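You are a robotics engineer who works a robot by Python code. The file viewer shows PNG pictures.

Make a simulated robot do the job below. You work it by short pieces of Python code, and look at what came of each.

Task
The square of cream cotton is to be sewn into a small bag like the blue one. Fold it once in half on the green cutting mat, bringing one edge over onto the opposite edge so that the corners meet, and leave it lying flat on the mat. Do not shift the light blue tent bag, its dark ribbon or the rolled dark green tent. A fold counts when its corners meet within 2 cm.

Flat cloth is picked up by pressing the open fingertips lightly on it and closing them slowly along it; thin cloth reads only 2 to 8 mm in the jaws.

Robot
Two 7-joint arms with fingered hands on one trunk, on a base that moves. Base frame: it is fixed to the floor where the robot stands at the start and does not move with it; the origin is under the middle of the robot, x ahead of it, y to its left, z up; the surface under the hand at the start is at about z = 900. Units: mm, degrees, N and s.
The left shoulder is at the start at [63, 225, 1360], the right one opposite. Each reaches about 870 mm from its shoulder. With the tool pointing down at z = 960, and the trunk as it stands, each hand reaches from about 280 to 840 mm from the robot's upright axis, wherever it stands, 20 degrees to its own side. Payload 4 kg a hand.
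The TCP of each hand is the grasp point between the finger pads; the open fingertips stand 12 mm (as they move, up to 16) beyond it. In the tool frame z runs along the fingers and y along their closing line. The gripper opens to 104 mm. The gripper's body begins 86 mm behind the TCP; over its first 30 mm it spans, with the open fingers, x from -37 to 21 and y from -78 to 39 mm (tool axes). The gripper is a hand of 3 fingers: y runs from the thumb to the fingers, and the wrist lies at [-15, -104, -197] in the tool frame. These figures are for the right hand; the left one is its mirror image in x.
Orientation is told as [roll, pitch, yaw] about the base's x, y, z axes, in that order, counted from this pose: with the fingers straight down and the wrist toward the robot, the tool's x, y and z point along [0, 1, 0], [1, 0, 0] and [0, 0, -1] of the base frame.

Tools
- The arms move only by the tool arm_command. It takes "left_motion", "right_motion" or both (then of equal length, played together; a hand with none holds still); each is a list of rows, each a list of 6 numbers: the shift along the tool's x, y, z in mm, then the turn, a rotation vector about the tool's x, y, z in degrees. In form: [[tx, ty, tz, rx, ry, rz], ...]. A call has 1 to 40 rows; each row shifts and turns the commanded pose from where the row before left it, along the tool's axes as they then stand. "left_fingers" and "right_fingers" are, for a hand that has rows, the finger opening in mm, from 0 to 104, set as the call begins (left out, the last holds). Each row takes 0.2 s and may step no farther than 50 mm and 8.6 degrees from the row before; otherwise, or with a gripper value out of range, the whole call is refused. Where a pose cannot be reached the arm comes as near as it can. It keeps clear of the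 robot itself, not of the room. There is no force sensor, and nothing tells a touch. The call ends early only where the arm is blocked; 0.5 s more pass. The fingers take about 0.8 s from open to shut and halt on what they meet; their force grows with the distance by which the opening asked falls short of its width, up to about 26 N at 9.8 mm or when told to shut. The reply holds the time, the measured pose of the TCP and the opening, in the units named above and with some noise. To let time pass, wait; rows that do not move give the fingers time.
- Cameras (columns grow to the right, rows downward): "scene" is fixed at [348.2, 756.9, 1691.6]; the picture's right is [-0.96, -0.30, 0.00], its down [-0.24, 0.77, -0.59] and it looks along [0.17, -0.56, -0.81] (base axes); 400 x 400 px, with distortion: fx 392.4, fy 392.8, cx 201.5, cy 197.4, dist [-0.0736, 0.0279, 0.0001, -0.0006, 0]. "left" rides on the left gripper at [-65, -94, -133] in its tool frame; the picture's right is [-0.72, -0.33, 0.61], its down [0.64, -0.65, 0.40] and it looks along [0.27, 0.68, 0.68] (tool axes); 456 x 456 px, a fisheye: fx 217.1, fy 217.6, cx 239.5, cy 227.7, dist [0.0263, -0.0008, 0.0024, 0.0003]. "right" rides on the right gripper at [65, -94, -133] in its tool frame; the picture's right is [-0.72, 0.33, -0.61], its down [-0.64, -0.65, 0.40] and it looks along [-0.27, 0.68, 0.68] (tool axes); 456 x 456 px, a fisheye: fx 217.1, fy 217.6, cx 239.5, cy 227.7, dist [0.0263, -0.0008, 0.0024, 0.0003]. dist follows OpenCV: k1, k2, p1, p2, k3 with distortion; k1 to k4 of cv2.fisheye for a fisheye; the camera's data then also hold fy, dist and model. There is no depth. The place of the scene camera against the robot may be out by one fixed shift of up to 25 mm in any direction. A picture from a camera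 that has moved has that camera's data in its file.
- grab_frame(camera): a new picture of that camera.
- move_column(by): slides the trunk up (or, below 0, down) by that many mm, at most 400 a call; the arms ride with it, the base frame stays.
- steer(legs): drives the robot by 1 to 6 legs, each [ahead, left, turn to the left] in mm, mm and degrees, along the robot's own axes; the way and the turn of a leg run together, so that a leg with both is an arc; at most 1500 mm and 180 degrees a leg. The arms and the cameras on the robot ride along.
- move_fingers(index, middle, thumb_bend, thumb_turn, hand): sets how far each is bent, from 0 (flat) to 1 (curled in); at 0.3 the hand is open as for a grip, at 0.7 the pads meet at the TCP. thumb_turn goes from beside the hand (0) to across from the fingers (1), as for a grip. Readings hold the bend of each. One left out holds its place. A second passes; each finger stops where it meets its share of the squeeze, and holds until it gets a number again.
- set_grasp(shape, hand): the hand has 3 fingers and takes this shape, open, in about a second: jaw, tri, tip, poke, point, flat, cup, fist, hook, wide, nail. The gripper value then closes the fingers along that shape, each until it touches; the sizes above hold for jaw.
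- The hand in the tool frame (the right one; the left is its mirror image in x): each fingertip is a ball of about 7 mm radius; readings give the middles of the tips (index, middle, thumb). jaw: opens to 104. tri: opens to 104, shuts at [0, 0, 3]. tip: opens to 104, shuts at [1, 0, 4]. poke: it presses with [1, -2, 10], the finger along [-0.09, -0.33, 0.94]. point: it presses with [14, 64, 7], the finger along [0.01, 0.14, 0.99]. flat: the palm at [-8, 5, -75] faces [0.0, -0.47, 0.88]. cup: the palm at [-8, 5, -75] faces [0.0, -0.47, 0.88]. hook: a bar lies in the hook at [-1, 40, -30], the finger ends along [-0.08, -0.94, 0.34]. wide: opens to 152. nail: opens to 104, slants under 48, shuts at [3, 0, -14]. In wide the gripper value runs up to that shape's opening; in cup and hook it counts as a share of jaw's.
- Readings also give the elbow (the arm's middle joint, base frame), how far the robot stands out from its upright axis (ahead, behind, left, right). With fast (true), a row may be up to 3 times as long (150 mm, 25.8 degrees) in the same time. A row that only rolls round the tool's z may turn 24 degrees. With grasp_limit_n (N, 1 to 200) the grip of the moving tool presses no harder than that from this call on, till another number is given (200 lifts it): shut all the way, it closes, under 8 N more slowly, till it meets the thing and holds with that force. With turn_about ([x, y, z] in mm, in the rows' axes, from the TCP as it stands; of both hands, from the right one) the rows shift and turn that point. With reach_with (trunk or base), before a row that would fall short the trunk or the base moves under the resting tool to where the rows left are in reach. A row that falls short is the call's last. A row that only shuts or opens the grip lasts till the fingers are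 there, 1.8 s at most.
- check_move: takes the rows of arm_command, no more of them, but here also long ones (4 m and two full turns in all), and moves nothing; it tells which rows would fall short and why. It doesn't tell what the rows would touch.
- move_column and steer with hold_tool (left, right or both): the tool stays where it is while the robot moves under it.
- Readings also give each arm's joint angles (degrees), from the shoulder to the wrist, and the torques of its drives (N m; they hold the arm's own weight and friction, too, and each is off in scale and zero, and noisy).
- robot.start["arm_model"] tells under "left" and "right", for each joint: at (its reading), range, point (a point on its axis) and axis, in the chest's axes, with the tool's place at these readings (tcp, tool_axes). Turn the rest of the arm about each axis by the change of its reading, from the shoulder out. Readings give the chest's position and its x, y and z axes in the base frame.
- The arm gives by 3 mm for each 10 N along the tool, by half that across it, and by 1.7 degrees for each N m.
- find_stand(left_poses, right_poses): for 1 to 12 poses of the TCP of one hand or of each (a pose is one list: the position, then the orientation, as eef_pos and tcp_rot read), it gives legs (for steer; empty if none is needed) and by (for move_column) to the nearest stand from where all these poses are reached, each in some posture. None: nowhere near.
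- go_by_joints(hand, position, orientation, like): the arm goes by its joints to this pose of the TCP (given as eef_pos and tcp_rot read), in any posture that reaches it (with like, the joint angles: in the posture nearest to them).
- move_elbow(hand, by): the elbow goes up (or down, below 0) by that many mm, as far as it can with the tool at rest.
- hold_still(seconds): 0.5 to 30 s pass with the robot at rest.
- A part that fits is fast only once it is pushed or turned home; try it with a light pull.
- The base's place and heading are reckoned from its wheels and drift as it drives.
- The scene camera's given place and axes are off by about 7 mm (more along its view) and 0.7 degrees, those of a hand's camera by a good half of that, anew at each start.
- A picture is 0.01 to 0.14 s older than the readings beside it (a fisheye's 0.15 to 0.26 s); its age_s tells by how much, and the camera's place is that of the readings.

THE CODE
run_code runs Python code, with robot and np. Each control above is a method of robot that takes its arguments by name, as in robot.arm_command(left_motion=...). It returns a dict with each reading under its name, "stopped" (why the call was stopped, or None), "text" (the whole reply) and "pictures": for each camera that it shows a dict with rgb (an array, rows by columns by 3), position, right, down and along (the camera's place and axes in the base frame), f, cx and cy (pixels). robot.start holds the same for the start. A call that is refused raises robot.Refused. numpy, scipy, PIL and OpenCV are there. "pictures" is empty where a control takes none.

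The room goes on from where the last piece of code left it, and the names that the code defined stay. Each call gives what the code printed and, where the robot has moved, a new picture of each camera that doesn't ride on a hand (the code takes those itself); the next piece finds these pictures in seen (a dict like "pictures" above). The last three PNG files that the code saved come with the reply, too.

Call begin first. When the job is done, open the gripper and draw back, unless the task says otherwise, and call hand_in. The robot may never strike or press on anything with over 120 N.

Request:
begin()

```text
The code runs in /workdir/runs/start0.
t: 0.0
left_eef_pos: [419.4, 471.1, 1019.7]
left_tcp_rot: [-0.1, 0.1, -0.1]
left_gripper_width: 103.5
left_shape: jaw
left_bend: [0.3, 0.3, 0.3, 0.97]
left_fingertips: [[-5.4, 58.0, 3.2], [10.8, 59.2, 3.6], [-0.3, -58.5, 2.0]]
left_joint angles: [-20.3, 49.0, 20.8, 116.4, 53.3, -65.9, 1.9]
left_joint torques: [5.98, 10.15, 5.97, 2.91, 0.2, 0.61, 0.07]
left_elbow: [-2.5, 472.8, 1166.5]
right_eef_pos: [610.3, 45.8, 1096.3]
right_tcp_rot: [0.0, 0.1, 0.0]
right_gripper_width: 103.8
right_shape: jaw
right_bend: [0.3, 0.3, 0.3, 0.97]
right_fingertips: [[6.1, 58.5, 3.5], [-11.0, 59.0, 4.1], [0.1, -59.2, 1.7]]
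right_joint angles: [61.9, 21.7, -55.6, 91.3, -150.4, 89.3, -111.8]
right_joint torques: [15.55, 1.75, 7.14, 4.1, -0.52, -0.38, -0.05]
right_elbow: [378.3, -259.9, 1241.6]
trunk travel left (down, up): [-774.0, 166.0]
robot x, y, heading: [0.9, 1.1, -0.5]
stands out: [686.0, 306.0, 557.0, 328.0]
chest position: [2.9, 2.2, 1359.0]
chest axes: [[1.0, 0.0, -0.002], [0.0, 1.0, -0.0018], [0.002, 0.0018, 1.0]]
at 0 s; pictures: scene
```

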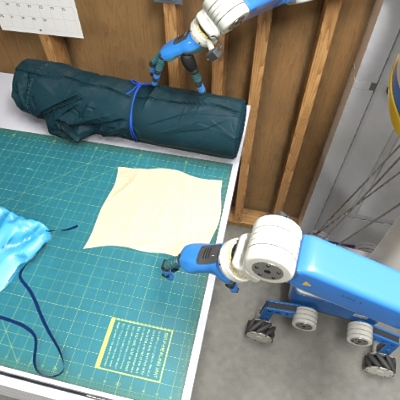

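```python
from PIL import Image
import cv2, json
print(robot.start.keys())
def save(p,name,s=2):
    im=Image.fromarray(p['rgb']); im=im.resize((im.width*s,im.height*s),Image.LANCZOS); im.save(name)
P={}
for c in ['scene','left','right']:
    r=robot.grab_frame(camera=c)
    p=r['pictures'][c]; P[c]=p
    print(c,{k:v for k,v in p.items() if k!='rgb'})
    save(p,c+'.png',3 if c=='scene' else 2)
print(robot.start['arm_model'])
```

```text
dict_keys(['stopped', 'text', 't', 'left_eef_pos', 'left_tcp_rot', 'left_gripper_width', 'left_shape', 'left_bend', 'left_fingertips', 'left_joint angles', 'left_joint torques', 'left_elbow', 'right_eef_pos', 'right_tcp_rot', 'right_gripper_width', 'right_shape', 'right_bend', 'right_fingertips', 'right_joint angles', 'right_joint torques', 'right_elbow', 'trunk travel left (down, up)', 'robot x, y, heading', 'stands out', 'chest position', 'chest axes', 'pictures', 'arm_model'])
scene {'position': array([ 348.2,  756.9, 1691.6]), 'right': array([-0.9555, -0.2952,  0.    ]), 'down': array([-0.2386,  0.7724, -0.5886]), 'along': array([ 0.1737, -0.5623, -0.8084]), 'f': 392.4, 'cx': 201.5, 'cy': 197.4, 'fy': 392.8, 'dist': array([-0.0736,  0.0279,  0.0001, -0.0006,  0.    ]), 'model': 'radial', 'age_s': 0.052}
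left {'position': array([ 327.4,  407.9, 1152.2]), 'right': array([-0.3259, -0.7212, -0.6113]), 'down': array([-0.6543,  0.6388, -0.4049]), 'along': array([ 0.6824,  0.268 , -0.68  ]), 'f': 217.1, 'cx': 239.5, 'cy': 227.7, 'fy': 217.6, 'dist': array([ 0.0263, -0.0008,  0.0024,  0.0003]), 'model': 'fisheye', 'age_s': 0.252}
right {'position': array([ 515.2,  112.4, 1229.8]), 'right': array([ 0.3281, -0.7176,  0.6143]), 'down': array([-0.6524, -0.6425, -0.4019]), 'along': array([ 0.6831, -0.269 , -0.679 ]), 'f': 217.1, 'cx': 239.5, 'cy': 227.7, 'fy': 217.6, 'dist': array([ 0.0263, -0.0008,  0.0024,  0.0003]), 'model': 'fisheye', 'age_s': 0.251}
{'left': {'at': [-20.25, 48.96, 20.82, 116.42, 53.26, -65.87, 1.93], 'range': [[-66.0, 170.0], [-23.0, 147.0], [-147.0, 147.0], [2.0, 144.0], [-164.0, 164.0], [-115.0, 115.0], [-172.0, 172.0]], 'point': [[67.2, 152.5, 1.3], [60.1, 222.2, 2.6], [31.9, 293.2, -55.5], [-5.5, 468.9, -192.7], [99.0, 490.0, -186.6], [310.9, 483.2, -137.6], [344.1, 483.3, -181.4]], 'axis': [[0.0006, -0.9548, -0.2972], [0.9388, 0.1029, -0.3286], [0.2931, -0.7398, 0.6056], [0.1647, -0.5849, -0.7942], [-0.9738, 0.0313, -0.2251], [-0.0269, -0.9994, -0.0228], [-0.604, -0.0019, 0.797]], 'slides': [False, False, False, False, False, False, False], 'tcp': [415.9, 468.5, -334.6], 'tool_axes': [[0.0, 1.0, 0.0024], [1.0, 0.0, 0.0028], [0.0028, 0.0024, -1.0]]}, 'right': {'at': [61.89, 21.72, -55.56, 91.34, -150.38, 89.26, -111.76], 'range': [[-66.0, 170.0], [-23.0, 147.0], [-147.0, 147.0], [2.0, 144.0], [-164.0, 164.0], [-115.0, 115.0], [-172.0, 172.0]], 'point': [[67.2, -157.5, 0.7], [85.5, -224.2, 11.1], [170.0, -244.7, -29.6], [376.8, -264.9, -118.4], [434.5, -175.6, -108.8], [500.4, 26.4, -61.7], [533.6, 26.5, -105.5]], 'axis': [[-0.0006, -0.9559, 0.2938], [-0.4694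, -0.2591, -0.8441], [0.8802, -0.2135, -0.4239], [0.3473, -0.3189, 0.8818], [0.3028, 0.9281, 0.2164], [-0.7406, 0.3721, -0.5596], [0.6038, 0.0029, -0.7972]], 'slides': [False, False, False, False, False, False, False], 'tcp': [605.3, 42.2, -258.6], 'tool_axes': [[-0.0006, 1.0, 0.0032], [1.0, 0.0006, 0.0024], [0.0024, 0.0032, -1.0]]}}
at 0 s; pictures: scene.png, left.png, right.png
```

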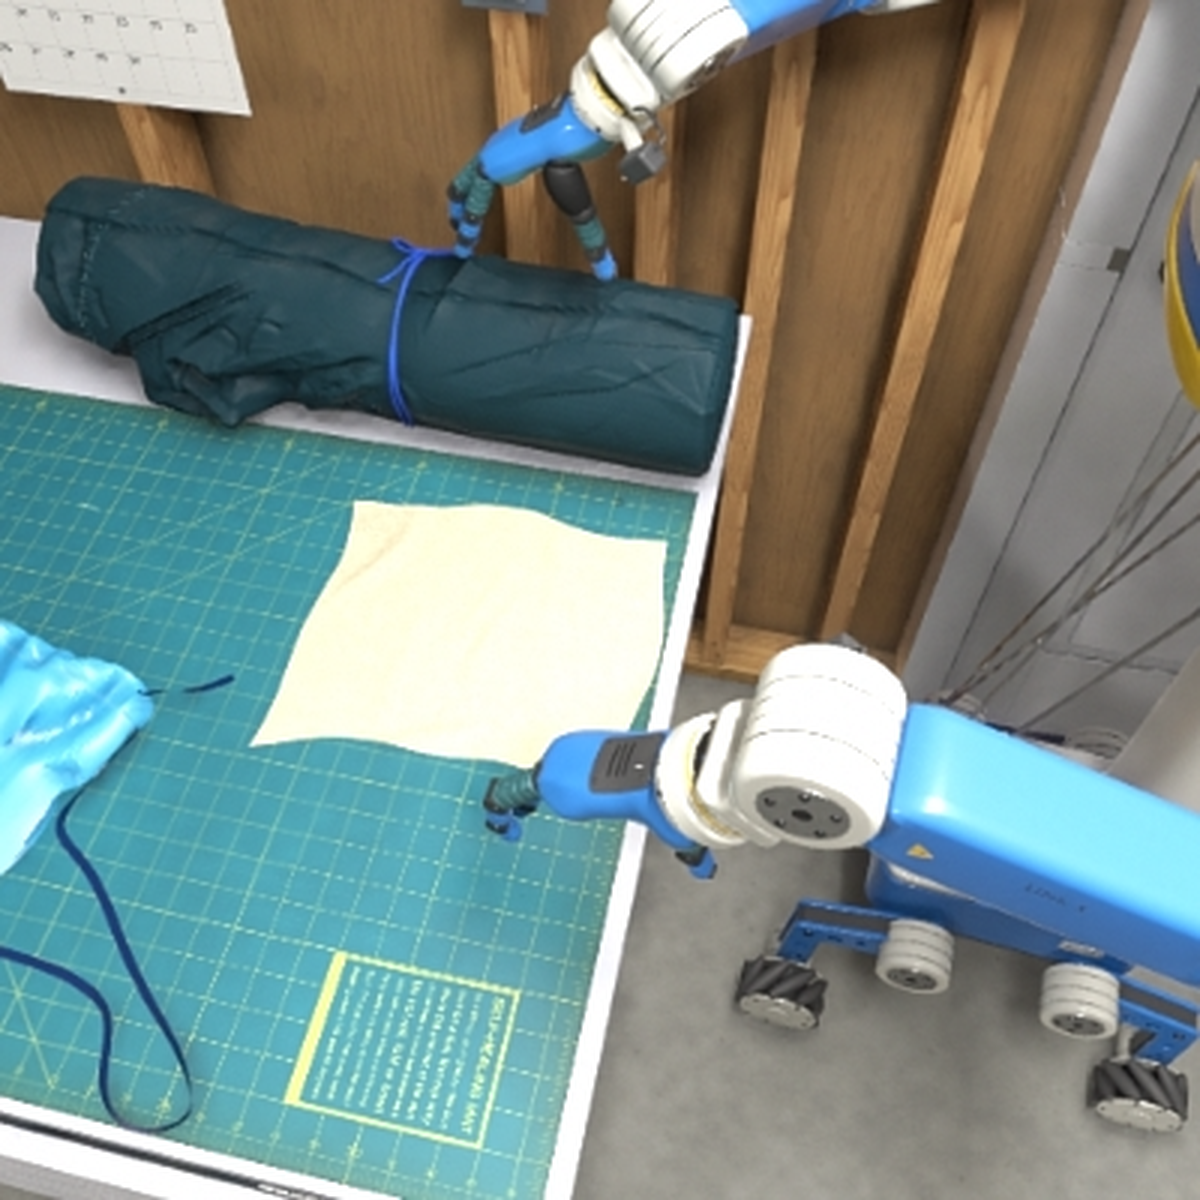

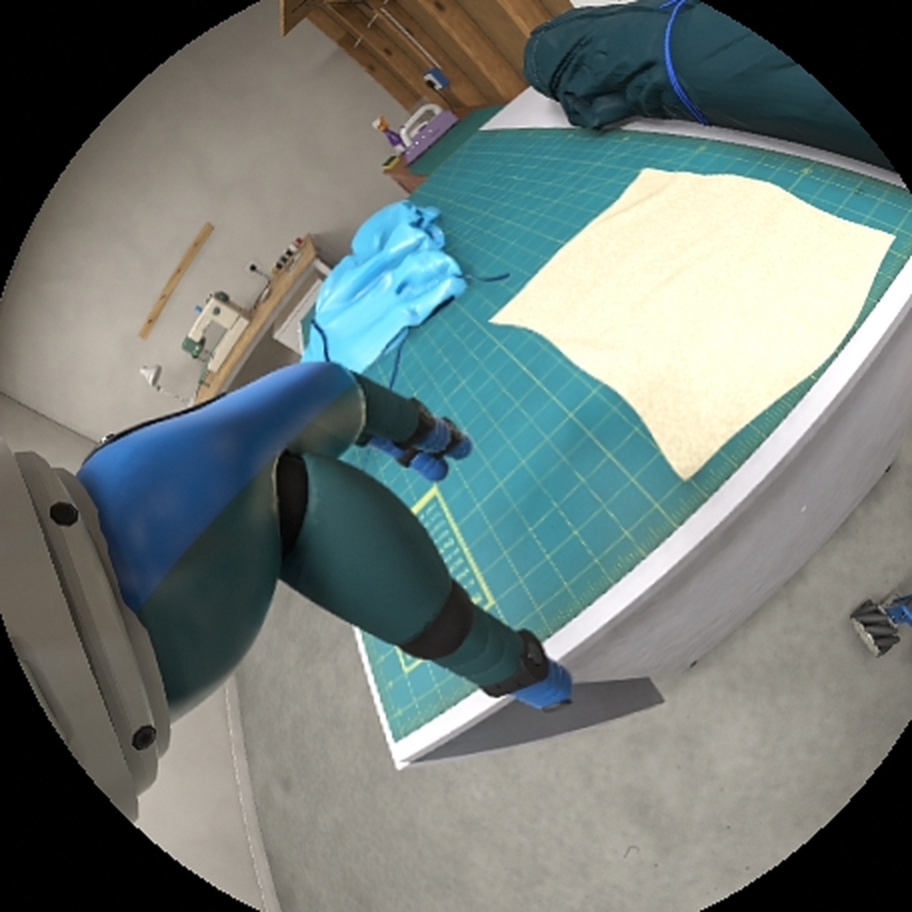

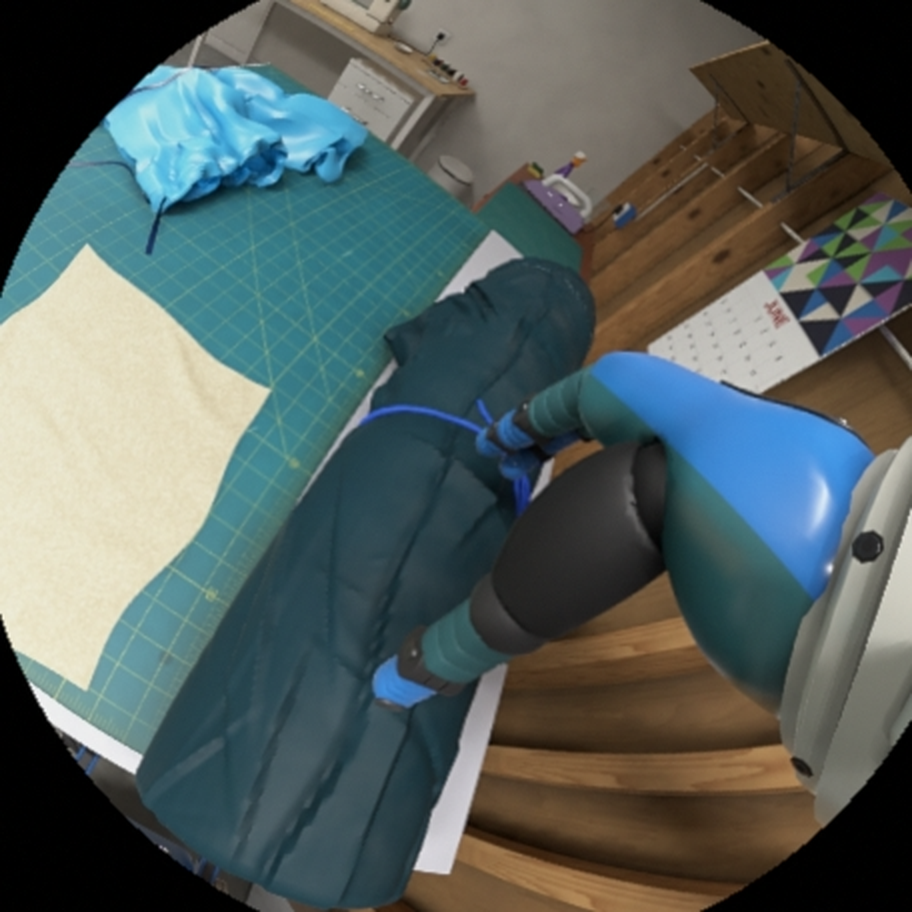

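```python
from scipy.spatial.transform import Rotation as Rot
def Kof(p): return np.array([[p['f'],0,p['cx']],[0,p['fy'],p['cy']],[0,0,1.]])
def Rof(p): return np.array([p['right'],p['down'],p['along']])
def proj(p,X):
    X=np.atleast_2d(np.array(X,float)); c=(X-p['position'])@Rof(p).T
    if p['model']=='fisheye':
        r=np.hypot(c[:,0],c[:,1]); th=np.arctan2(r,c[:,2]); k=p['dist']
        td=th*(1+k[0]*th**2+k[1]*th**4+k[2]*th**6+k[3]*th**8)
        s=td/np.maximum(r,1e-9)
        return np.stack([p['f']*c[:,0]*s+p['cx'],p['fy']*c[:,1]*s+p['cy']],1)
    x=c[:,0]/c[:,2]; y=c[:,1]/c[:,2]; k1,k2,p1,p2,k3=p['dist']; r2=x*x+y*y
    d=1+k1*r2+k2*r2**2+k3*r2**3
    xd=x*d+2*p1*x*y+p2*(r2+2*x*x); yd=y*d+p1*(r2+2*y*y)+2*p2*x*y
    return np.stack([p['f']*xd+p['cx'],p['fy']*yd+p['cy']],1)
def ray(p,uv):
    uv=np.atleast_2d(np.array(uv,float))
    if p['model']=='fisheye':
        xd=(uv[:,0]-p['cx'])/p['f']; yd=(uv[:,1]-p['cy'])/p['fy']; td=np.hypot(xd,yd); k=p['dist']; th=td.copy()
        for _ in range(20):
            th=td/(1+k[0]*th**2+k[1]*th**4+k[2]*th**6+k[3]*th**8)
        s=np.sin(th)/np.maximum(td,1e-9); c=np.stack([xd*s,yd*s,np.cos(th)],1)
    else:
        n=cv2.undistortPoints(uv.reshape(-1,1,2),Kof(p),np.array(p['dist'])).reshape(-1,2)
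        c=np.c_[n,np.ones(len(n))]
    d=c@Rof(p); return d/np.linalg.norm(d,axis=1,keepdims=True)
def onz(p,uv,z=900):
    d=ray(p,uv); t=(z-p['position'][2])/d[:,2]; return p['position']+d*t[:,None]
def tri(obs):
    A=np.zeros((3,3)); b=np.zeros(3)
    for p,uv in obs:
        d=ray(p,uv)[0]; M=np.eye(3)-np.outer(d,d); A+=M; b+=M@p['position']
    X=np.linalg.solve(A,b)
    res=[np.linalg.norm(np.cross(X-p['position'],ray(p,uv)[0])) for p,uv in obs]
    return X,res
def ortho(p,xr=(350,850),yr=(50,550),z=900,s=2,grid=True,marks=()):
    # picture: up = +x, left = +y
    xs=np.arange(xr[1],xr[0],-1/s); ys=np.arange(yr[1],yr[0],-1/s)
    Y,X=np.meshgrid(ys,xs); pts=np.stack([X.ravel(),Y.ravel(),np.full(X.size,z)],1)
    uv=proj(p,pts).astype(np.float32).reshape(len(xs),len(ys),2)
    im=cv2.remap(p['rgb'],uv[...,0],uv[...,1],cv2.INTER_CUBIC).copy()
    if grid:
        for x in range(int(np.ceil(xr[0]/50))*50,xr[1]+1,50):
            r=int((xr[1]-x)*s); cv2.putText(im,str(x),(2,r+4),0,0.45,(255,0,0),1)
            for y in range(int(np.ceil(yr[0]/50))*50,yr[1]+1,50):
                c=int((yr[1]-y)*s); cv2.drawMarker(im,(c,r),(255,0,0),0,7,1)
        for y in range(int(np.ceil(yr[0]/50))*50,yr[1]+1,50):
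            c=int((yr[1]-y)*s); cv2.putText(im,str(y),(c-12,12),0,0.45,(255,0,0),1)
    for m in marks:
        cv2.circle(im,(int((yr[1]-m[1])*s),int((xr[1]-m[0])*s)),4,(255,0,255),1)
    return im
def sv(im,name): Image.fromarray(im).save(name)
for c in P: sv(ortho(P[c]),'o_'+c+'.png')
S=P['scene'];L=P['left'];R=P['right']
def u(a,s): return (np.array(a,float)+.5)/s-.5
cs={'farL':[(S,u((249,745),3)),(L,u((489,321),2)),(R,u((87,243),2))],
'farR':[(S,u((354,501),3)),(L,u((642,169),2)),(R,u((271,390),2))],
'nearR':[(S,u((666,543),3)),(L,u((895,237),2)),(R,u((87,690),2))],
'nearL':[(L,u((686,480),2))]}
for k,o in cs.items():
    print(k,[onz(p,uv)[0].round(1) for p,uv in o], tri(o) if len(o)>1 else '')
```

```text
farL [array([736.7, 424. , 900. ]), array([722.4, 429.2, 900. ]), array([708.8, 433.3, 900. ])] (array([718.84512915, 430.02890387, 905.31984026]), [np.float64(13.693442278988337), np.float64(2.7805049808339404), np.float64(11.735364335042881)])
farR [array([760.8, 175.6, 900. ]), array([749.6, 178.5, 900. ]), array([734.1, 186.9, 900. ])] (array([744.21505946, 184.30828739, 904.63466679]), [np.float64(12.589674857591946), np.float64(2.5968882135621763), np.float64(11.366586465066012)])
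nearR [array([484.4, 140. , 900. ]), array([466. , 143.3, 900. ]), array([458.5, 147.8, 900. ])] (array([468.71682352, 147.71598067, 908.19703686]), [np.float64(14.039835467402327), np.float64(6.37241898603884), np.float64(8.722572203955156)])
nearL [array([445.6, 392.2, 900. ])]
at 0 s; pictures: o_scene.png, o_left.png, o_right.png
```

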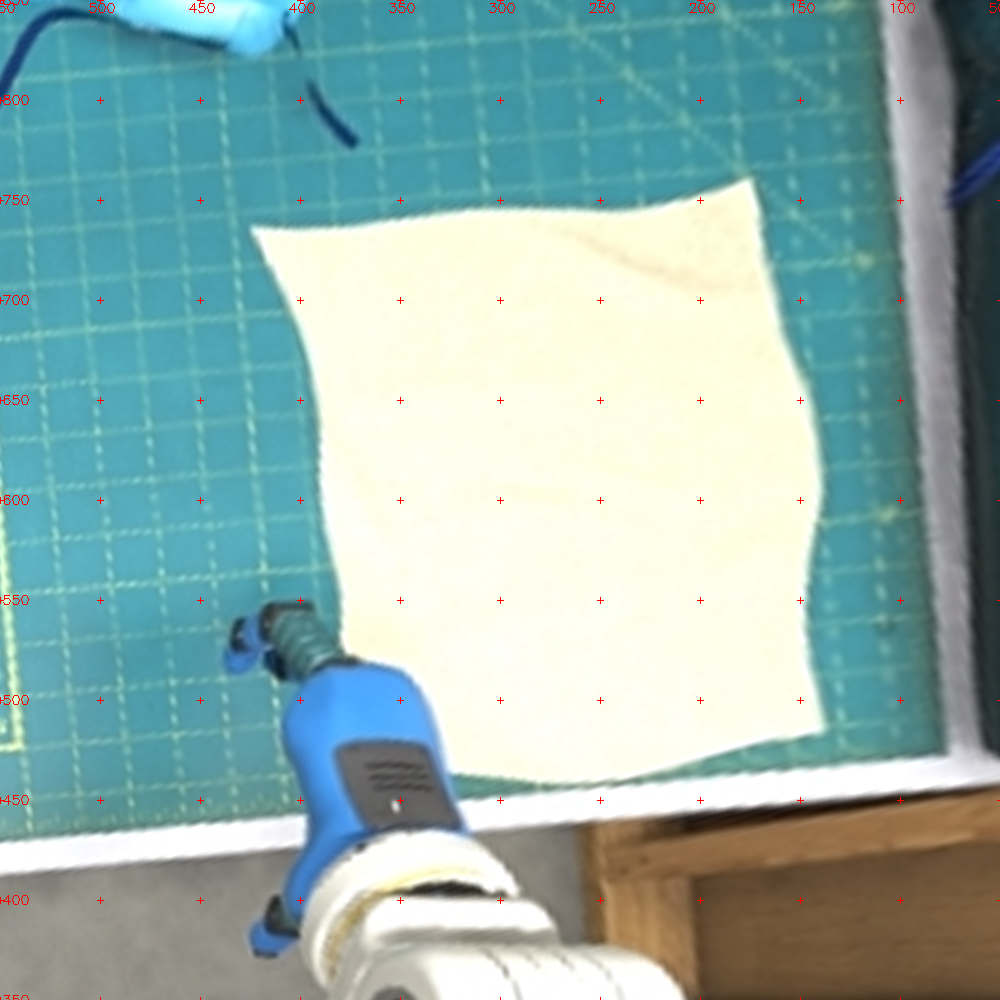

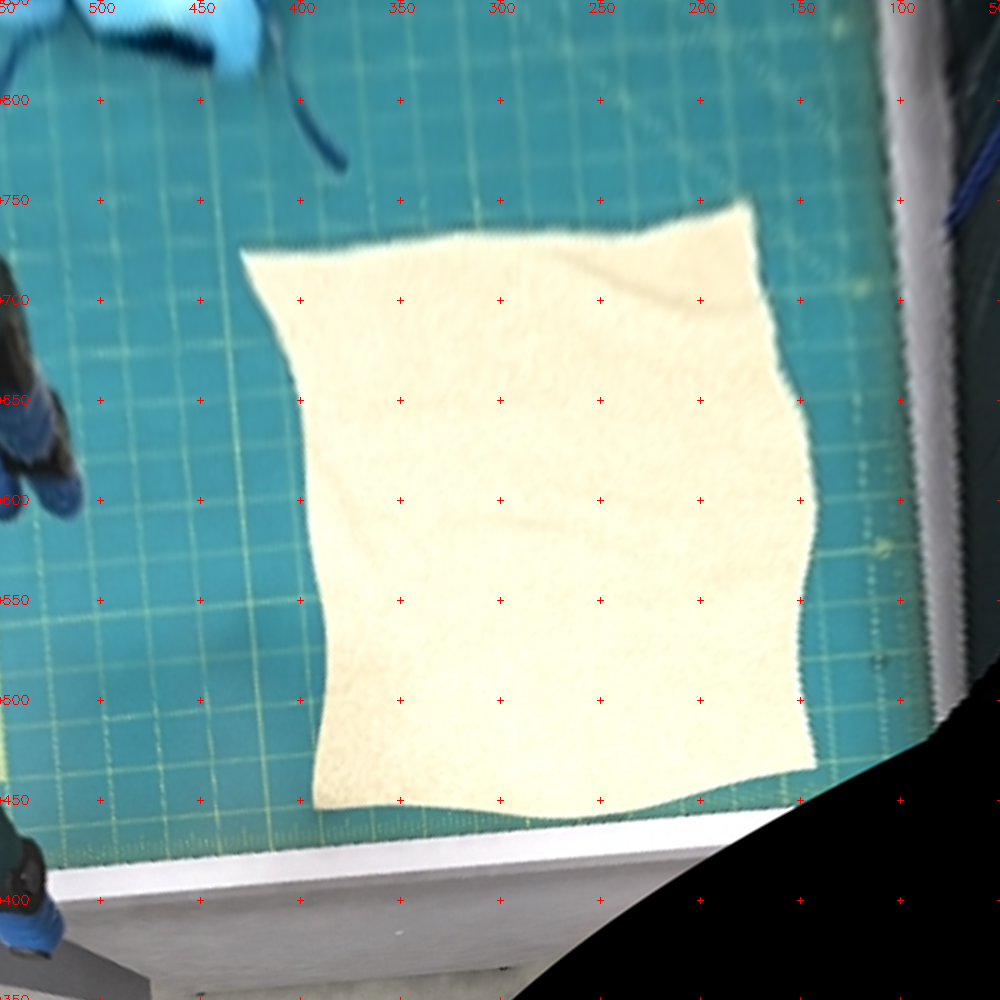

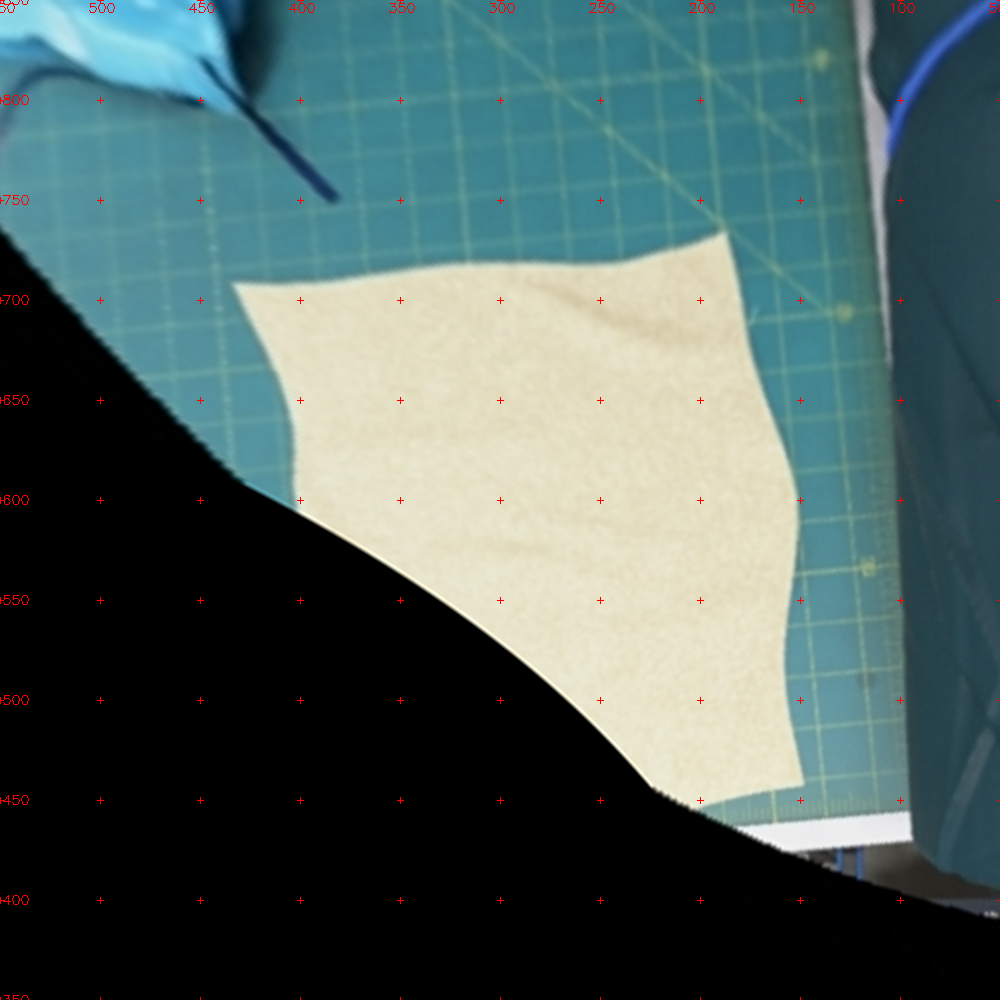

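```python
P0=dict(P)
print('wheels',onz(S,[u((783,990),3),u((1135,1095),3)],75).round())
R0=np.array([[0,1,0],[1,0,0],[0,0,-1.]]).T
def Rm(rpy): return Rot.from_euler('xyz',rpy,degrees=True).as_matrix()@R0
last=robot.start
def st(r,h=None):
    global last
    last=r
    print('t',r['t'],'stopped',r['stopped'])
    for k in (['left','right'] if h is None else [h]):
        print(' ',k,r[k+'_eef_pos'],r[k+'_tcp_rot'],'w',r[k+'_gripper_width'],'q',r[k+'_joint angles'])
r=robot.arm_command(left_motion=[[0,0,-25,0,0,0]]*3); st(r)
r=robot.steer(legs=[[0,0,5.5],[0,235,0]]); st(r); print(r['text'])
```

```text
wheels [[ 263.  205.   75.]
 [-216.  209.   75.]]
t 1.2 stopped None
  left [420.2, 472.2, 1095.1] [-0.1, 0.1, -0.1] w 103.5 q [-19.0, 54.8, 28.1, 121.0, 60.0, -74.2, 6.3]
  right [610.4, 45.5, 1095.9] [-0.1, 0.2, 0.0] w 103.8 q [61.9, 21.8, -55.6, 91.3, -150.3, 89.3, -111.8]
t 4.2 stopped None
  left [348.4, 740.1, 1094.0] [-0.2, 0.1, 5.7] w 103.5 q [-19.1, 54.8, 28.2, 121.1, 60.0, -74.3, 6.4]
  right [580.3, 334.7, 1096.0] [-0.2, 0.2, 5.6] w 103.8 q [62.0, 21.7, -55.6, 91.2, -150.3, 89.3, -111.8]
t: 4.2
left_eef_pos: [348.4, 740.1, 1094.0]
left_tcp_rot: [-0.2, 0.1, 5.7]
left_gripper_width: 103.5
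left_shape: jaw
left_bend: [0.3, 0.3, 0.3, 0.97]
left_fingertips: [[-5.4, 58.0, 3.2], [10.8, 59.2, 3.6], [-0.3, -58.5, 2.0]]
left_joint angles: [-19.1, 54.8, 28.2, 121.1, 60.0, -74.3, 6.4]
left_joint torques: [7.02, 11.31, 6.12, 2.49, 0.0, 0.54, 0.16]
left_elbow: [-58.6, 715.4, 1192.6]
right_eef_pos: [580.3, 334.7, 1096.0]
right_tcp_rot: [-0.2, 0.2, 5.6]
right_gripper_width: 103.8
right_shape: jaw
right_bend: [0.3, 0.3, 0.3, 0.97]
right_fingertips: [[6.1, 58.5, 3.5], [-11.0, 59.0, 4.1], [0.1, -59.2, 1.7]]
right_joint angles: [62.0, 21.7, -55.6, 91.2, -150.3, 89.3, -111.8]
right_joint torques: [15.02, 2.59, 7.57, 4.25, -0.45, -0.45, -0.1]
right_elbow: [381.1, 5.1, 1241.6]
trunk travel left (down, up): [-774.0, 166.0]
robot x, y, heading: [-20.4, 228.6, 5.6]
stands out: [686.0, 330.0, 572.0, 326.0]
chest position: [-19.6, 232.4, 1358.6]
chest axes: [[0.9953, 0.0971, -0.002], [-0.0971, 0.9953, -0.0038], [0.0017, 0.0039, 1.0]]
at 4 s; pictures: scene
```

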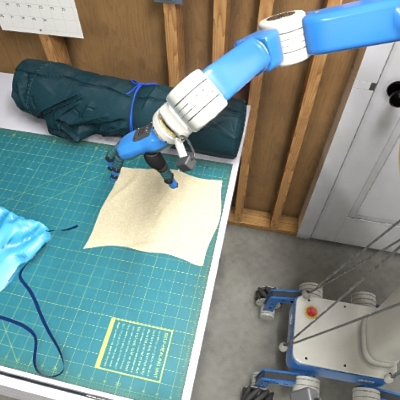

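```python
print('knot',tri([(S,u((415,252),3)),(R,u((515,465),2))]))
# tent as a cylinder: tangent rays
for p,pts,s in [(S,[(700,297),(560,268),(700,470),(560,450)],3),(R,[(140,775),(270,545),(410,880),(465,720)],2)]:
    for q in pts:
        d=ray(p,u(q,s))[0]
        print([ (p['position']+d*(z-p['position'][2])/d[2]).round() for z in (950,1000,1050)])
AM=robot.start['arm_model']
def fk(h,q,r=None):
    r=r or last; m=AM[h]; Rr=np.eye(3); t=np.zeros(3); pts=[]
    for i in range(7):
        a=np.array(m['axis'][i]); a/=np.linalg.norm(a); p=np.array(m['point'][i])
        pts.append(Rr@p+t)
        Ri=Rot.from_rotvec(a*np.radians(q[i]-m['at'][i])).as_matrix()
        t=Rr@(p-Ri@p)+t; Rr=Rr@Ri
    tcp=Rr@np.array(m['tcp'])+t; ax=Rr@np.array(m['tool_axes']).T
    C=np.array(r['chest axes']).T; c=np.array(r['chest position'])
    return C@tcp+c, C@ax, [C@p+c for p in pts]
for h in ['left','right']:
    print(fk(h,last[h+'_joint angles'])[0], last[h+'_eef_pos'])
print(fk('right',last['left_joint angles']))
print(last['chest axes'])
```

```text
knot (array([ 757.50529006,   -7.76950866, 1021.49414237]), [np.float64(10.81639541591596), np.float64(10.816395415916043)])
[array([ 525., -121.,  950.]), array([ 513.,  -62., 1000.]), array([ 501.,   -3., 1050.])]
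[array([ 667., -123.,  950.]), array([ 645.,  -64., 1000.]), array([ 624.,   -4., 1050.])]
[array([469.,  95., 950.]), array([ 461.,  139., 1000.]), array([ 453.,  184., 1050.])]
[array([589., 108., 950.]), array([ 573.,  152., 1000.]), array([ 557.,  195., 1050.])]
[array([444.,  94., 950.]), array([ 457.,   97., 1000.]), array([ 470.,  101., 1050.])]
[array([608., 104., 950.]), array([ 592.,  105., 1000.]), array([ 575.,  107., 1050.])]
[array([451., -91., 950.]), array([ 463.,  -55., 1000.]), array([ 474.,  -18., 1050.])]
[array([579., -83., 950.]), array([ 568.,  -48., 1000.]), array([ 556.,  -13., 1050.])]
[ 347.11189543  737.86918886 1096.20669091] [348.4, 740.1, 1094.0]
[ 578.713564    332.03048353 1098.76306524] [580.3, 334.7, 1096.0]
(array([ 438.4419757 , -198.40120974, 1098.03744153]), array([[-0.09522734,  0.99548275, -0.00198563],
       [ 0.99549272,  0.09523979, -0.00116022],
       [-0.00104784, -0.00201821, -1.00001464]]), [array([  62.5786,   82.1681, 1359.7641]), array([  62.66763764,   12.23270041, 1360.90666232]), array([  45.40371412,  -67.13331502, 1309.72075542]), array([  33.78660992, -260.35352702, 1193.14362962]), array([ 137.5635457 , -265.80981853, 1217.58774601]), array([ 336.30068699, -223.26386777, 1295.45289774]), array([ 369.17181788, -220.11605262, 1251.51931117])])
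[[0.9953, 0.0971, -0.002], [-0.0971, 0.9953, -0.0038], [0.0017, 0.0039, 1.0]]
at 4 s; pictures: none, as the robot has not moved
```

```python
CMD={}
def sync(h):
    CMD[h]=(np.array(last[h+'_eef_pos'],float),Rm(last[h+'_tcp_rot']))
def rows_for(h,poses):
    p,Rc=CMD[h]; rows=[]
    for q,Rn in poses:
        rows.append(list(Rc.T@(q-p))+list(Rot.from_matrix(Rc.T@Rn).as_rotvec(degrees=True))); p,Rc=q,Rn
    return [[float(v) for v in r] for r in rows]
def interp(a,b,n):
    rv=Rot.from_matrix(a[1].T@b[1]).as_rotvec()
    return [(a[0]+(b[0]-a[0])*i/n, a[1]@Rot.from_rotvec(rv*i/n).as_matrix()) for i in range(1,n+1)]
def mk(h,t):
    pos,o=t
    return (np.array(pos,float), CMD[h][1] if o is None else (np.array(o) if np.ndim(o)==2 else Rm(o)))
def play(paths,fingers=None,quiet=False,**kw):
    global last
    a={h+'_motion':rows_for(h,ps) for h,ps in paths.items()}
    for h,w in (fingers or {}).items(): a[h+'_fingers']=float(w)
    r=robot.arm_command(**a,**kw); last=r
    for h,ps in paths.items(): CMD[h]=ps[-1]
    if r['stopped']:
        print('STOPPED',r['stopped']); print(r['text'][:600])
    if not quiet:
        for h in paths: print(' ',h,'t',r['t'],r[h+'_eef_pos'],r[h+'_tcp_rot'],'err',(np.array(r[h+'_eef_pos'])-CMD[h][0]).round(1),'w',r[h+'_gripper_width'])
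    return r
def go(left=None,right=None,step=30,rstep=6,fingers=None,nmin=1,**kw):
    T={h:mk(h,t) for h,t in (('left',left),('right',right)) if t is not None}
    n=nmin
    for h,t in T.items():
        n=max(n,int(np.ceil(np.linalg.norm(t[0]-CMD[h][0])/step)),int(np.ceil(np.degrees(Rot.from_matrix(CMD[h][1].T@t[1]).magnitude())/rstep)))
    return play({h:interp(CMD[h],t,n) for h,t in T.items()},fingers,**kw)
def cam(c):
    global last
    r=robot.grab_frame(camera=c); return r['pictures'][c]
r=robot.go_by_joints(hand='right',position=[520,170,1120],orientation=[0,0,5.5],like=[10,30,0,110,30,-60,0]); st(r)
sync('left');sync('right')
r=go(left=([500,410,1100],[0,0,5.5])); st(r)
print(r['left_elbow'],r['right_elbow'])
L=cam('left');R=cam('right');save(L,'left.png');save(R,'right.png')
```

```text
t 9.6 stopped None
  left [349.2, 736.9, 1095.6] [-0.1, 0.1, 5.7] w 103.5 q [-19.0, 54.8, 28.1, 120.9, 60.1, -74.1, 6.1]
  right [521.4, 169.5, 1119.6] [-0.2, 0.3, 5.5] w 104.0 q [39.3, 38.5, -35.3, 122.1, 29.1, -99.8, 56.4]
  left t 13.3 [497.2, 409.6, 1099.8] [-0.1, 0.1, 5.7] err [-2.8 -0.4 -0.2] w 103.5
t 13.3 stopped None
  left [497.2, 409.6, 1099.8] [-0.1, 0.1, 5.7] w 103.5 q [30.4, 33.6, -27.8, 122.5, 22.6, -99.5, 46.9]
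  right [521.1, 169.5, 1119.6] [-0.1, 0.3, 5.5] w 104.0 q [39.4, 38.5, -35.4, 122.3, 29.0, -100.0, 56.6]
[198.1, 624.4, 1145.2] [306.9, -124.7, 1184.2]
at 13 s; pictures: scene, left.png, right.png
```

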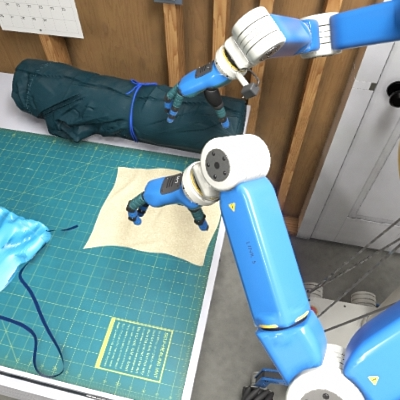

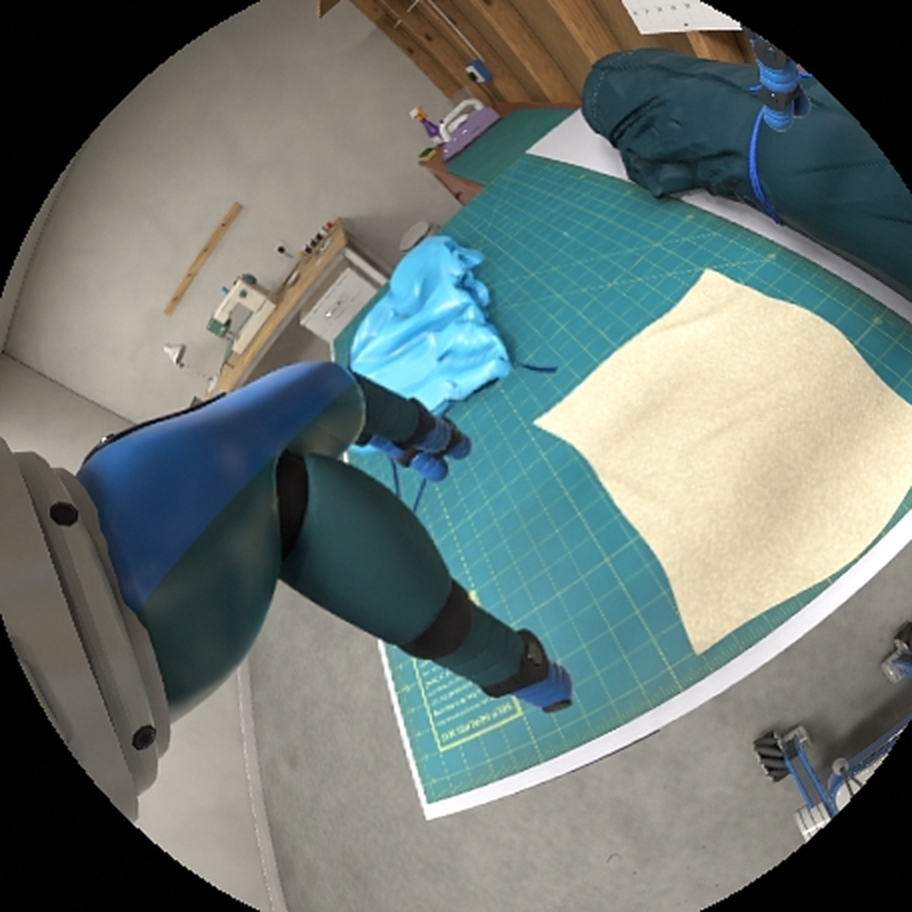

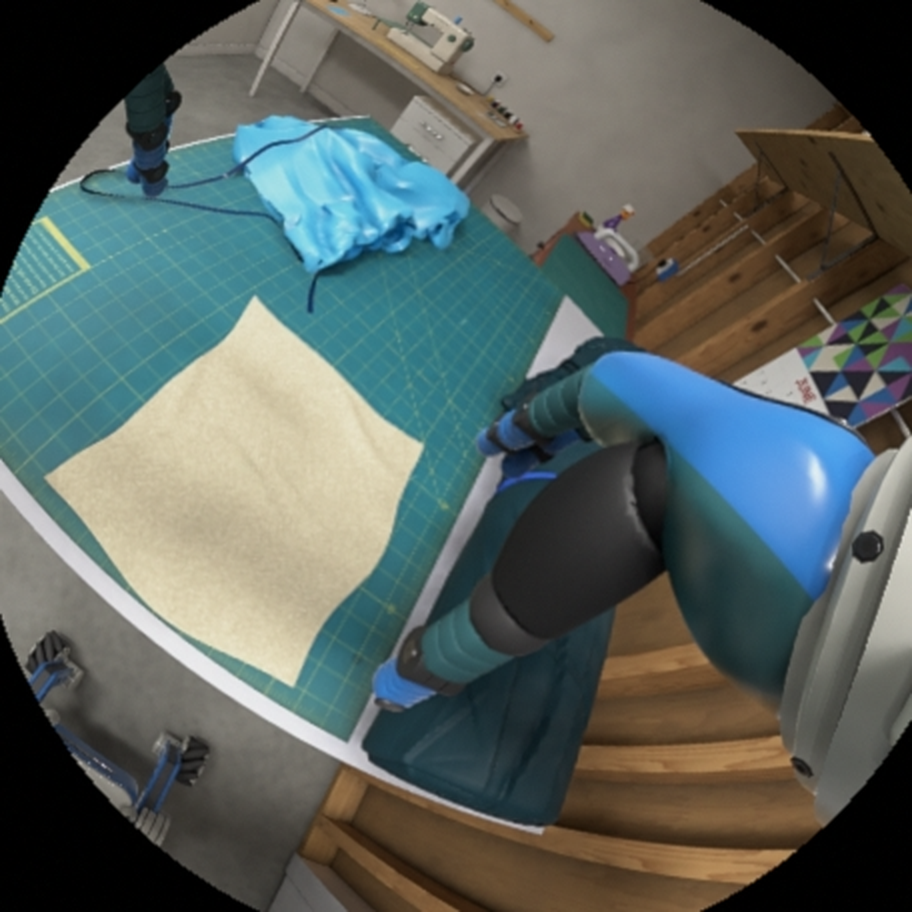

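```python
P1={'left':L,'right':R}
cs={'farL':[(L,u((533,423),2)),(R,u((255,295),2))],
'farR':[(L,u((708,268),2)),(R,u((423,444),2))],
'nearR':[(R,u((295,687),2))],
'nearL':[(L,u((698,656),2)),(R,u((46,479),2))]}
for k,o in cs.items():
    print(k,[onz(p,uv)[0].round(1) for p,uv in o], tri(o) if len(o)>1 else '')
Z=[[0]*6]
TIP={}
for w in [80,60,50,40,30,20,10,0]:
    r=robot.arm_command(left_motion=Z*3,right_motion=Z*3,left_fingers=w,right_fingers=w); last=r
    TIP[w]=(r['left_fingertips'],r['right_fingertips'])
    print(w,r['left_gripper_width'],r['left_fingertips'],r['left_bend'],r['right_gripper_width'],r['right_fingertips'])
L=cam('left');R=cam('right');save(L,'left.png');save(R,'right.png')
```

```text
farL [array([719.4, 427.5, 900. ]), array([710.3, 425.2, 900. ])] (array([710.62437654, 424.74874492, 904.68320356]), [np.float64(3.378600731533056), np.float64(3.3786007315330675)])
farR [array([743.2, 174.4, 900. ]), array([735.5, 179.9, 900. ])] (array([724.51861049, 182.17814468, 915.55552109]), [np.float64(2.2397166246217175), np.float64(2.2397166246215487)])
nearR [array([461. , 138.3, 900. ])] 
nearL [array([440.8, 390.5, 900. ]), array([436.9, 386.9, 900. ])] (array([439.48719218, 391.51504143, 891.04451996]), [np.float64(2.2045191654995038), np.float64(2.2045191654996144)])
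80 79.5 [[-6.8, 46.8, 3.3], [10.7, 46.8, 3.8], [-0.6, -48.4, 3.6]] [0.4, 0.39, 0.39, 0.99] 81.5 [[6.3, 45.8, 4.8], [-11.7, 47.0, 4.0], [0.6, -47.9, 3.3]]
60 60.8 [[-6.2, 37.1, 4.2], [11.5, 37.1, 4.0], [0.0, -37.8, 3.6]] [0.47, 0.47, 0.46, 1.0] 60.2 [[6.2, 37.0, 4.4], [-11.0, 36.3, 3.9], [0.4, -36.6, 3.5]]
50 49.5 [[-5.7, 32.4, 3.8], [10.9, 32.2, 3.7], [-0.7, -32.2, 2.8]] [0.5, 0.51, 0.51, 1.0] 50.0 [[6.7, 32.0, 4.7], [-10.7, 31.4, 4.4], [-0.5, -32.9, 4.0]]
40 40.2 [[-5.7, 25.9, 4.2], [10.4, 27.1, 4.4], [0.4, -26.7, 3.0]] [0.55, 0.55, 0.54, 1.0] 40.9 [[6.8, 27.4, 3.9], [-11.0, 26.9, 3.8], [0.1, -28.0, 3.2]]
30 30.3 [[-5.9, 22.0, 4.3], [11.6, 21.9, 4.6], [0.5, -22.3, 2.5]] [0.59, 0.58, 0.58, 1.0] 28.9 [[6.1, 22.2, 4.3], [-11.0, 22.4, 3.6], [0.0, -22.6, 2.5]]
20 19.6 [[-6.0, 17.0, 4.4], [10.7, 17.0, 4.1], [0.1, -17.8, 4.0]] [0.62, 0.62, 0.63, 1.0] 20.6 [[5.8, 16.2, 3.6], [-11.0, 16.7, 4.5], [-0.5, -17.6, 2.8]]
10 9.2 [[-5.6, 12.1, 4.8], [10.9, 12.0, 4.0], [-0.3, -10.8, 3.3]] [0.67, 0.67, 0.67, 1.0] 11.0 [[5.1, 11.7, 3.6], [-10.7, 12.3, 4.0], [0.1, -13.1, 3.3]]
0 0.0 [[-6.8, 2.4, 4.2], [11.9, 2.5, 2.5], [1.7, 1.1, 0.7]] [0.71, 0.72, 0.7, 1.0] 0.4 [[6.6, 3.2, 3.6], [-9.8, 0.3, 3.9], [-1.0, -2.0, 0.9]]
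at 26 s; pictures: scene, left.png, right.png
```

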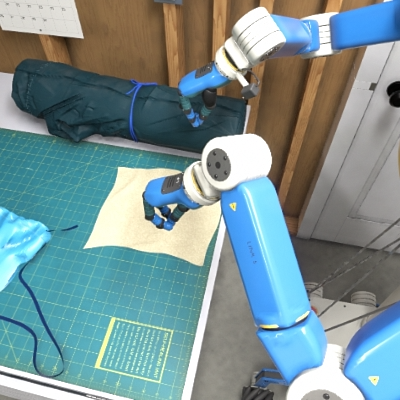

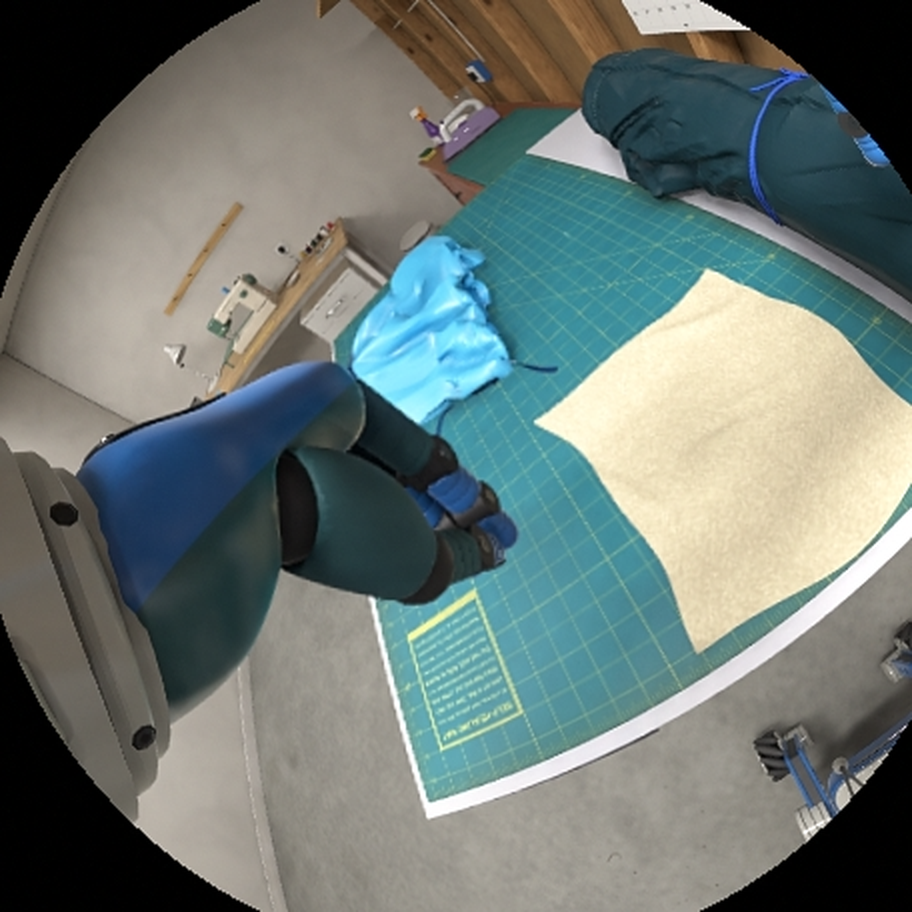

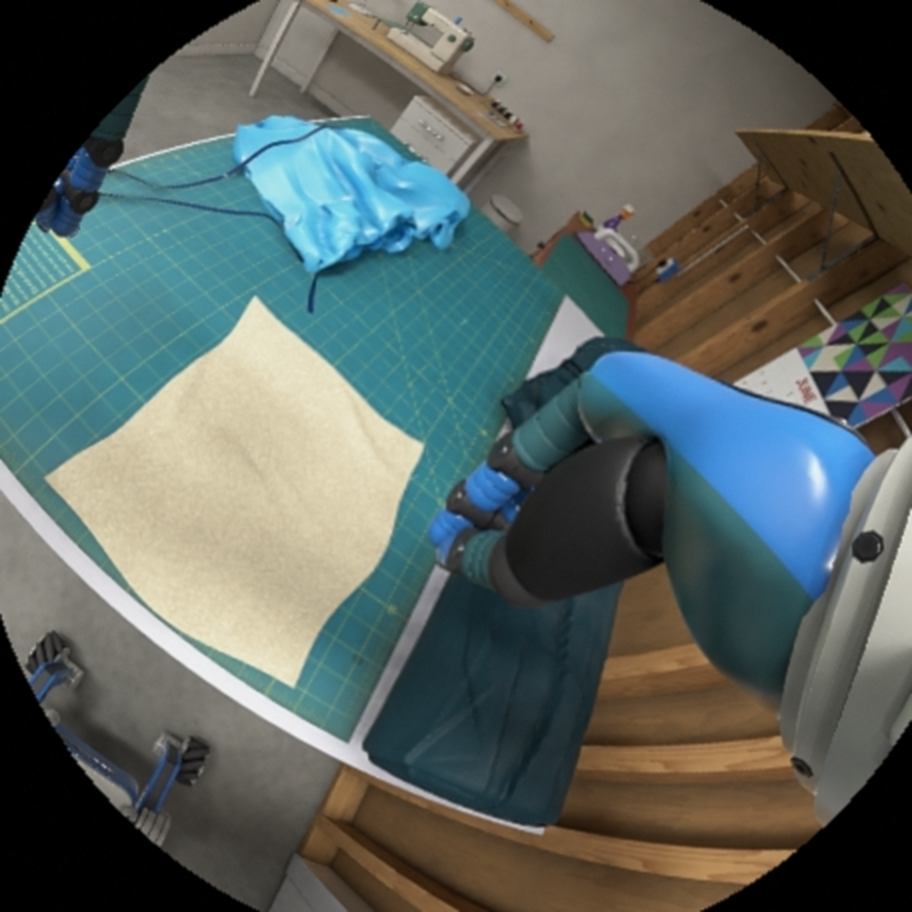

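```python
r=robot.move_column(by=60); last=r; st(r); sync('left'); sync('right')
V=[]
def snap(tag=''):
    out={}
    for h in ['left','right']:
        r=robot.grab_frame(camera=h); p=dict(r['pictures'][h]); p['tcp']=np.array(r[h+'_eef_pos']); p['rot']=r[h+'_tcp_rot']; p['h']=h; out[h]=p
    return out
def hold(s=0.5):
    global last
    last=robot.hold_still(seconds=s); return last
poses=[(([470,440,1080],[0,0,5.5]),([490,170,1100],[0,0,5.5])),
(([445,385,990],[0,0,5.5]),([470,160,990],[0,0,5.5])),
(([580,400,990],[0,0,5.5]),([600,170,990],[0,0,5.5])),
(([700,420,990],[0,0,5.5]),([720,185,990],[0,0,5.5])),
(([620,430,1100],[0,0,-15]),([640,180,1100],[0,0,25])),
(([520,430,1060],[0,0,25]),([540,190,1080],[0,0,-10]))]
for a,b in poses:
    r=go(left=a,right=b,fingers={'left':40,'right':40}); hold()
    print(r['left_elbow'],r['right_elbow'],r['left_joint angles'],r['right_joint angles'])
    V.append(snap())
for h in ['left','right']:
    im=np.vstack([np.hstack([V[i][h]['rgb'] for i in range(j,j+3)]) for j in (0,3)]); sv(im,h+'.png')
```

```text
t 26.9 stopped None
  left [495.2, 409.9, 1159.8] [-0.1, 0.2, 5.7] w 0.0 q [30.4, 33.4, -27.8, 122.6, 22.5, -99.7, 47.0]
  right [519.2, 170.2, 1179.8] [-0.2, 0.3, 5.5] w 0.4 q [39.3, 38.4, -35.5, 122.3, 28.9, -100.0, 56.6]
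  left t 28.1 [471.1, 440.7, 1079.1] [0.1, 0.0, 5.1] err [ 1.1  0.7 -0.9] w 37.8
  right t 28.1 [490.6, 170.0, 1100.2] [-0.2, -0.1, 5.5] err [0.6 0.  0.2] w 38.3
[128.5, 645.2, 1179.0] [266.0, -136.7, 1208.8] [17.7, 37.6, -29.4, 122.7, 17.5, -86.4, 45.5] [29.6, 38.5, -42.1, 123.7, 18.7, -92.2, 59.3]
Traceback (most recent call last):
  File "code7", line 21, in <module>
    V.append(snap())
             ~~~~^^
  File "code7", line 7, in snap
    r=robot.grab_frame(camera=h); p=dict(r['pictures'][h]); p['tcp']=np.array(r[h+'_eef_pos']); p['rot']=r[h+'_tcp_rot']; p['h']=h; out[h]=p
                                                                              ~^^^^^^^^^^^^^^
KeyError: 'left_eef_pos'
at 29 s; pictures: scene
```

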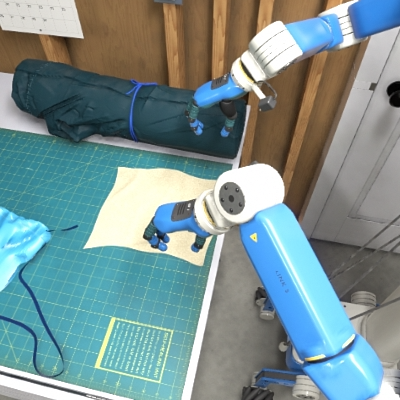

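```python
def snap():
    out={}
    for h in ['left','right']:
        r=robot.grab_frame(camera=h); p=dict(r['pictures'][h]); p['tcp']=np.array(last[h+'_eef_pos']); p['rot']=last[h+'_tcp_rot']; p['h']=h; p['tips']=np.array(last[h+'_fingertips']); out[h]=p
    return out
V=[]
for a,b in poses:
    r=go(left=a,right=b,fingers={'left':40,'right':40}); hold()
    print(r['left_elbow'],r['right_elbow'],r['left_joint angles'],r['right_joint angles'])
    V.append(snap())
for h in ['left','right']:
    im=np.vstack([np.hstack([V[i][h]['rgb'] for i in range(j,j+3)]) for j in (0,3)]); sv(im,h+'.png')
```

```text
left t 28.8 [471.4, 440.8, 1080.0] [0.0, 0.0, 5.1] err [1.4 0.8 0. ] w 37.9
  right t 28.8 [489.9, 170.8, 1100.5] [-0.2, -0.2, 5.5] err [-0.1  0.8  0.5] w 38.3
[132.8, 644.5, 1180.2] [266.0, -136.7, 1208.8] [17.7, 37.6, -29.4, 122.7, 17.5, -86.5, 45.5] [29.7, 38.5, -42.1, 123.7, 18.7, -92.2, 59.3]
  left t 30.7 [444.2, 384.8, 990.8] [0.1, -0.1, 5.1] err [-0.8 -0.2  0.8] w 37.9
  right t 30.7 [470.1, 157.4, 989.5] [-0.1, -0.2, 5.5] err [ 0.1 -2.6 -0.5] w 38.3
[104.2, 606.7, 1143.8] [213.4, -150.3, 1179.0] [12.0, 30.3, -40.2, 116.1, 2.7, -78.6, 50.6] [19.9, 38.4, -49.1, 115.9, 7.4, -77.2, 61.9]
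  left t 33.4 [583.1, 401.8, 985.5] [0.1, 0.0, 5.1] err [ 3.1  1.8 -4.5] w 37.9
  right t 33.4 [603.7, 171.0, 989.0] [-0.1, -0.1, 5.5] err [ 3.7  1.  -1. ] w 38.3
[204.3, 578.3, 1172.5] [285.6, -100.6, 1203.5] [29.0, 24.5, -36.4, 88.5, 11.9, -68.5, 43.6] [34.4, 31.9, -46.4, 90.1, 17.4, -67.0, 53.5]
  left t 36.0 [702.9, 421.0, 989.8] [0.0, 0.0, 5.1] err [ 2.9  1.  -0.2] w 37.9
  right t 36.0 [723.2, 184.0, 991.9] [0.0, -0.4, 5.6] err [ 3.2 -1.   1.9] w 38.3
[290.6, 523.4, 1230.9] [350.7, -13.0, 1245.6] [47.6, 16.5, -33.5, 52.2, 19.7, -54.0, 32.9] [50.5, 20.5, -44.2, 53.7, 25.7, -52.8, 40.4]
  left t 38.7 [622.2, 427.9, 1102.0] [0.2, -0.4, -15.4] err [ 2.2 -2.1  2. ] w 37.9
  right t 38.7 [642.1, 178.9, 1100.4] [0.1, -0.3, 24.7] err [ 2.1 -1.1  0.4] w 38.3
[243.1, 619.3, 1235.6] [330.5, -112.7, 1262.8] [39.9, 34.0, -31.0, 89.4, 38.9, -69.5, 17.6] [45.6, 38.1, -42.3, 90.3, 40.8, -65.9, 29.2]
  left t 41.8 [520.3, 428.6, 1060.0] [0.1, -0.4, 24.6] err [ 0.3 -1.4  0. ] w 37.9
  right t 41.8 [541.2, 191.7, 1082.2] [0.2, -0.1, -10.1] err [1.2 1.7 2.2] w 38.3
[180.4, 598.5, 1170.4] [299.2, -90.3, 1210.8] [25.4, 28.4, -34.0, 109.5, 5.8, -93.6, 61.2] [37.1, 30.8, -46.0, 109.0, 13.6, -96.2, 71.8]
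at 42 s; pictures: scene, left.png, right.png
```

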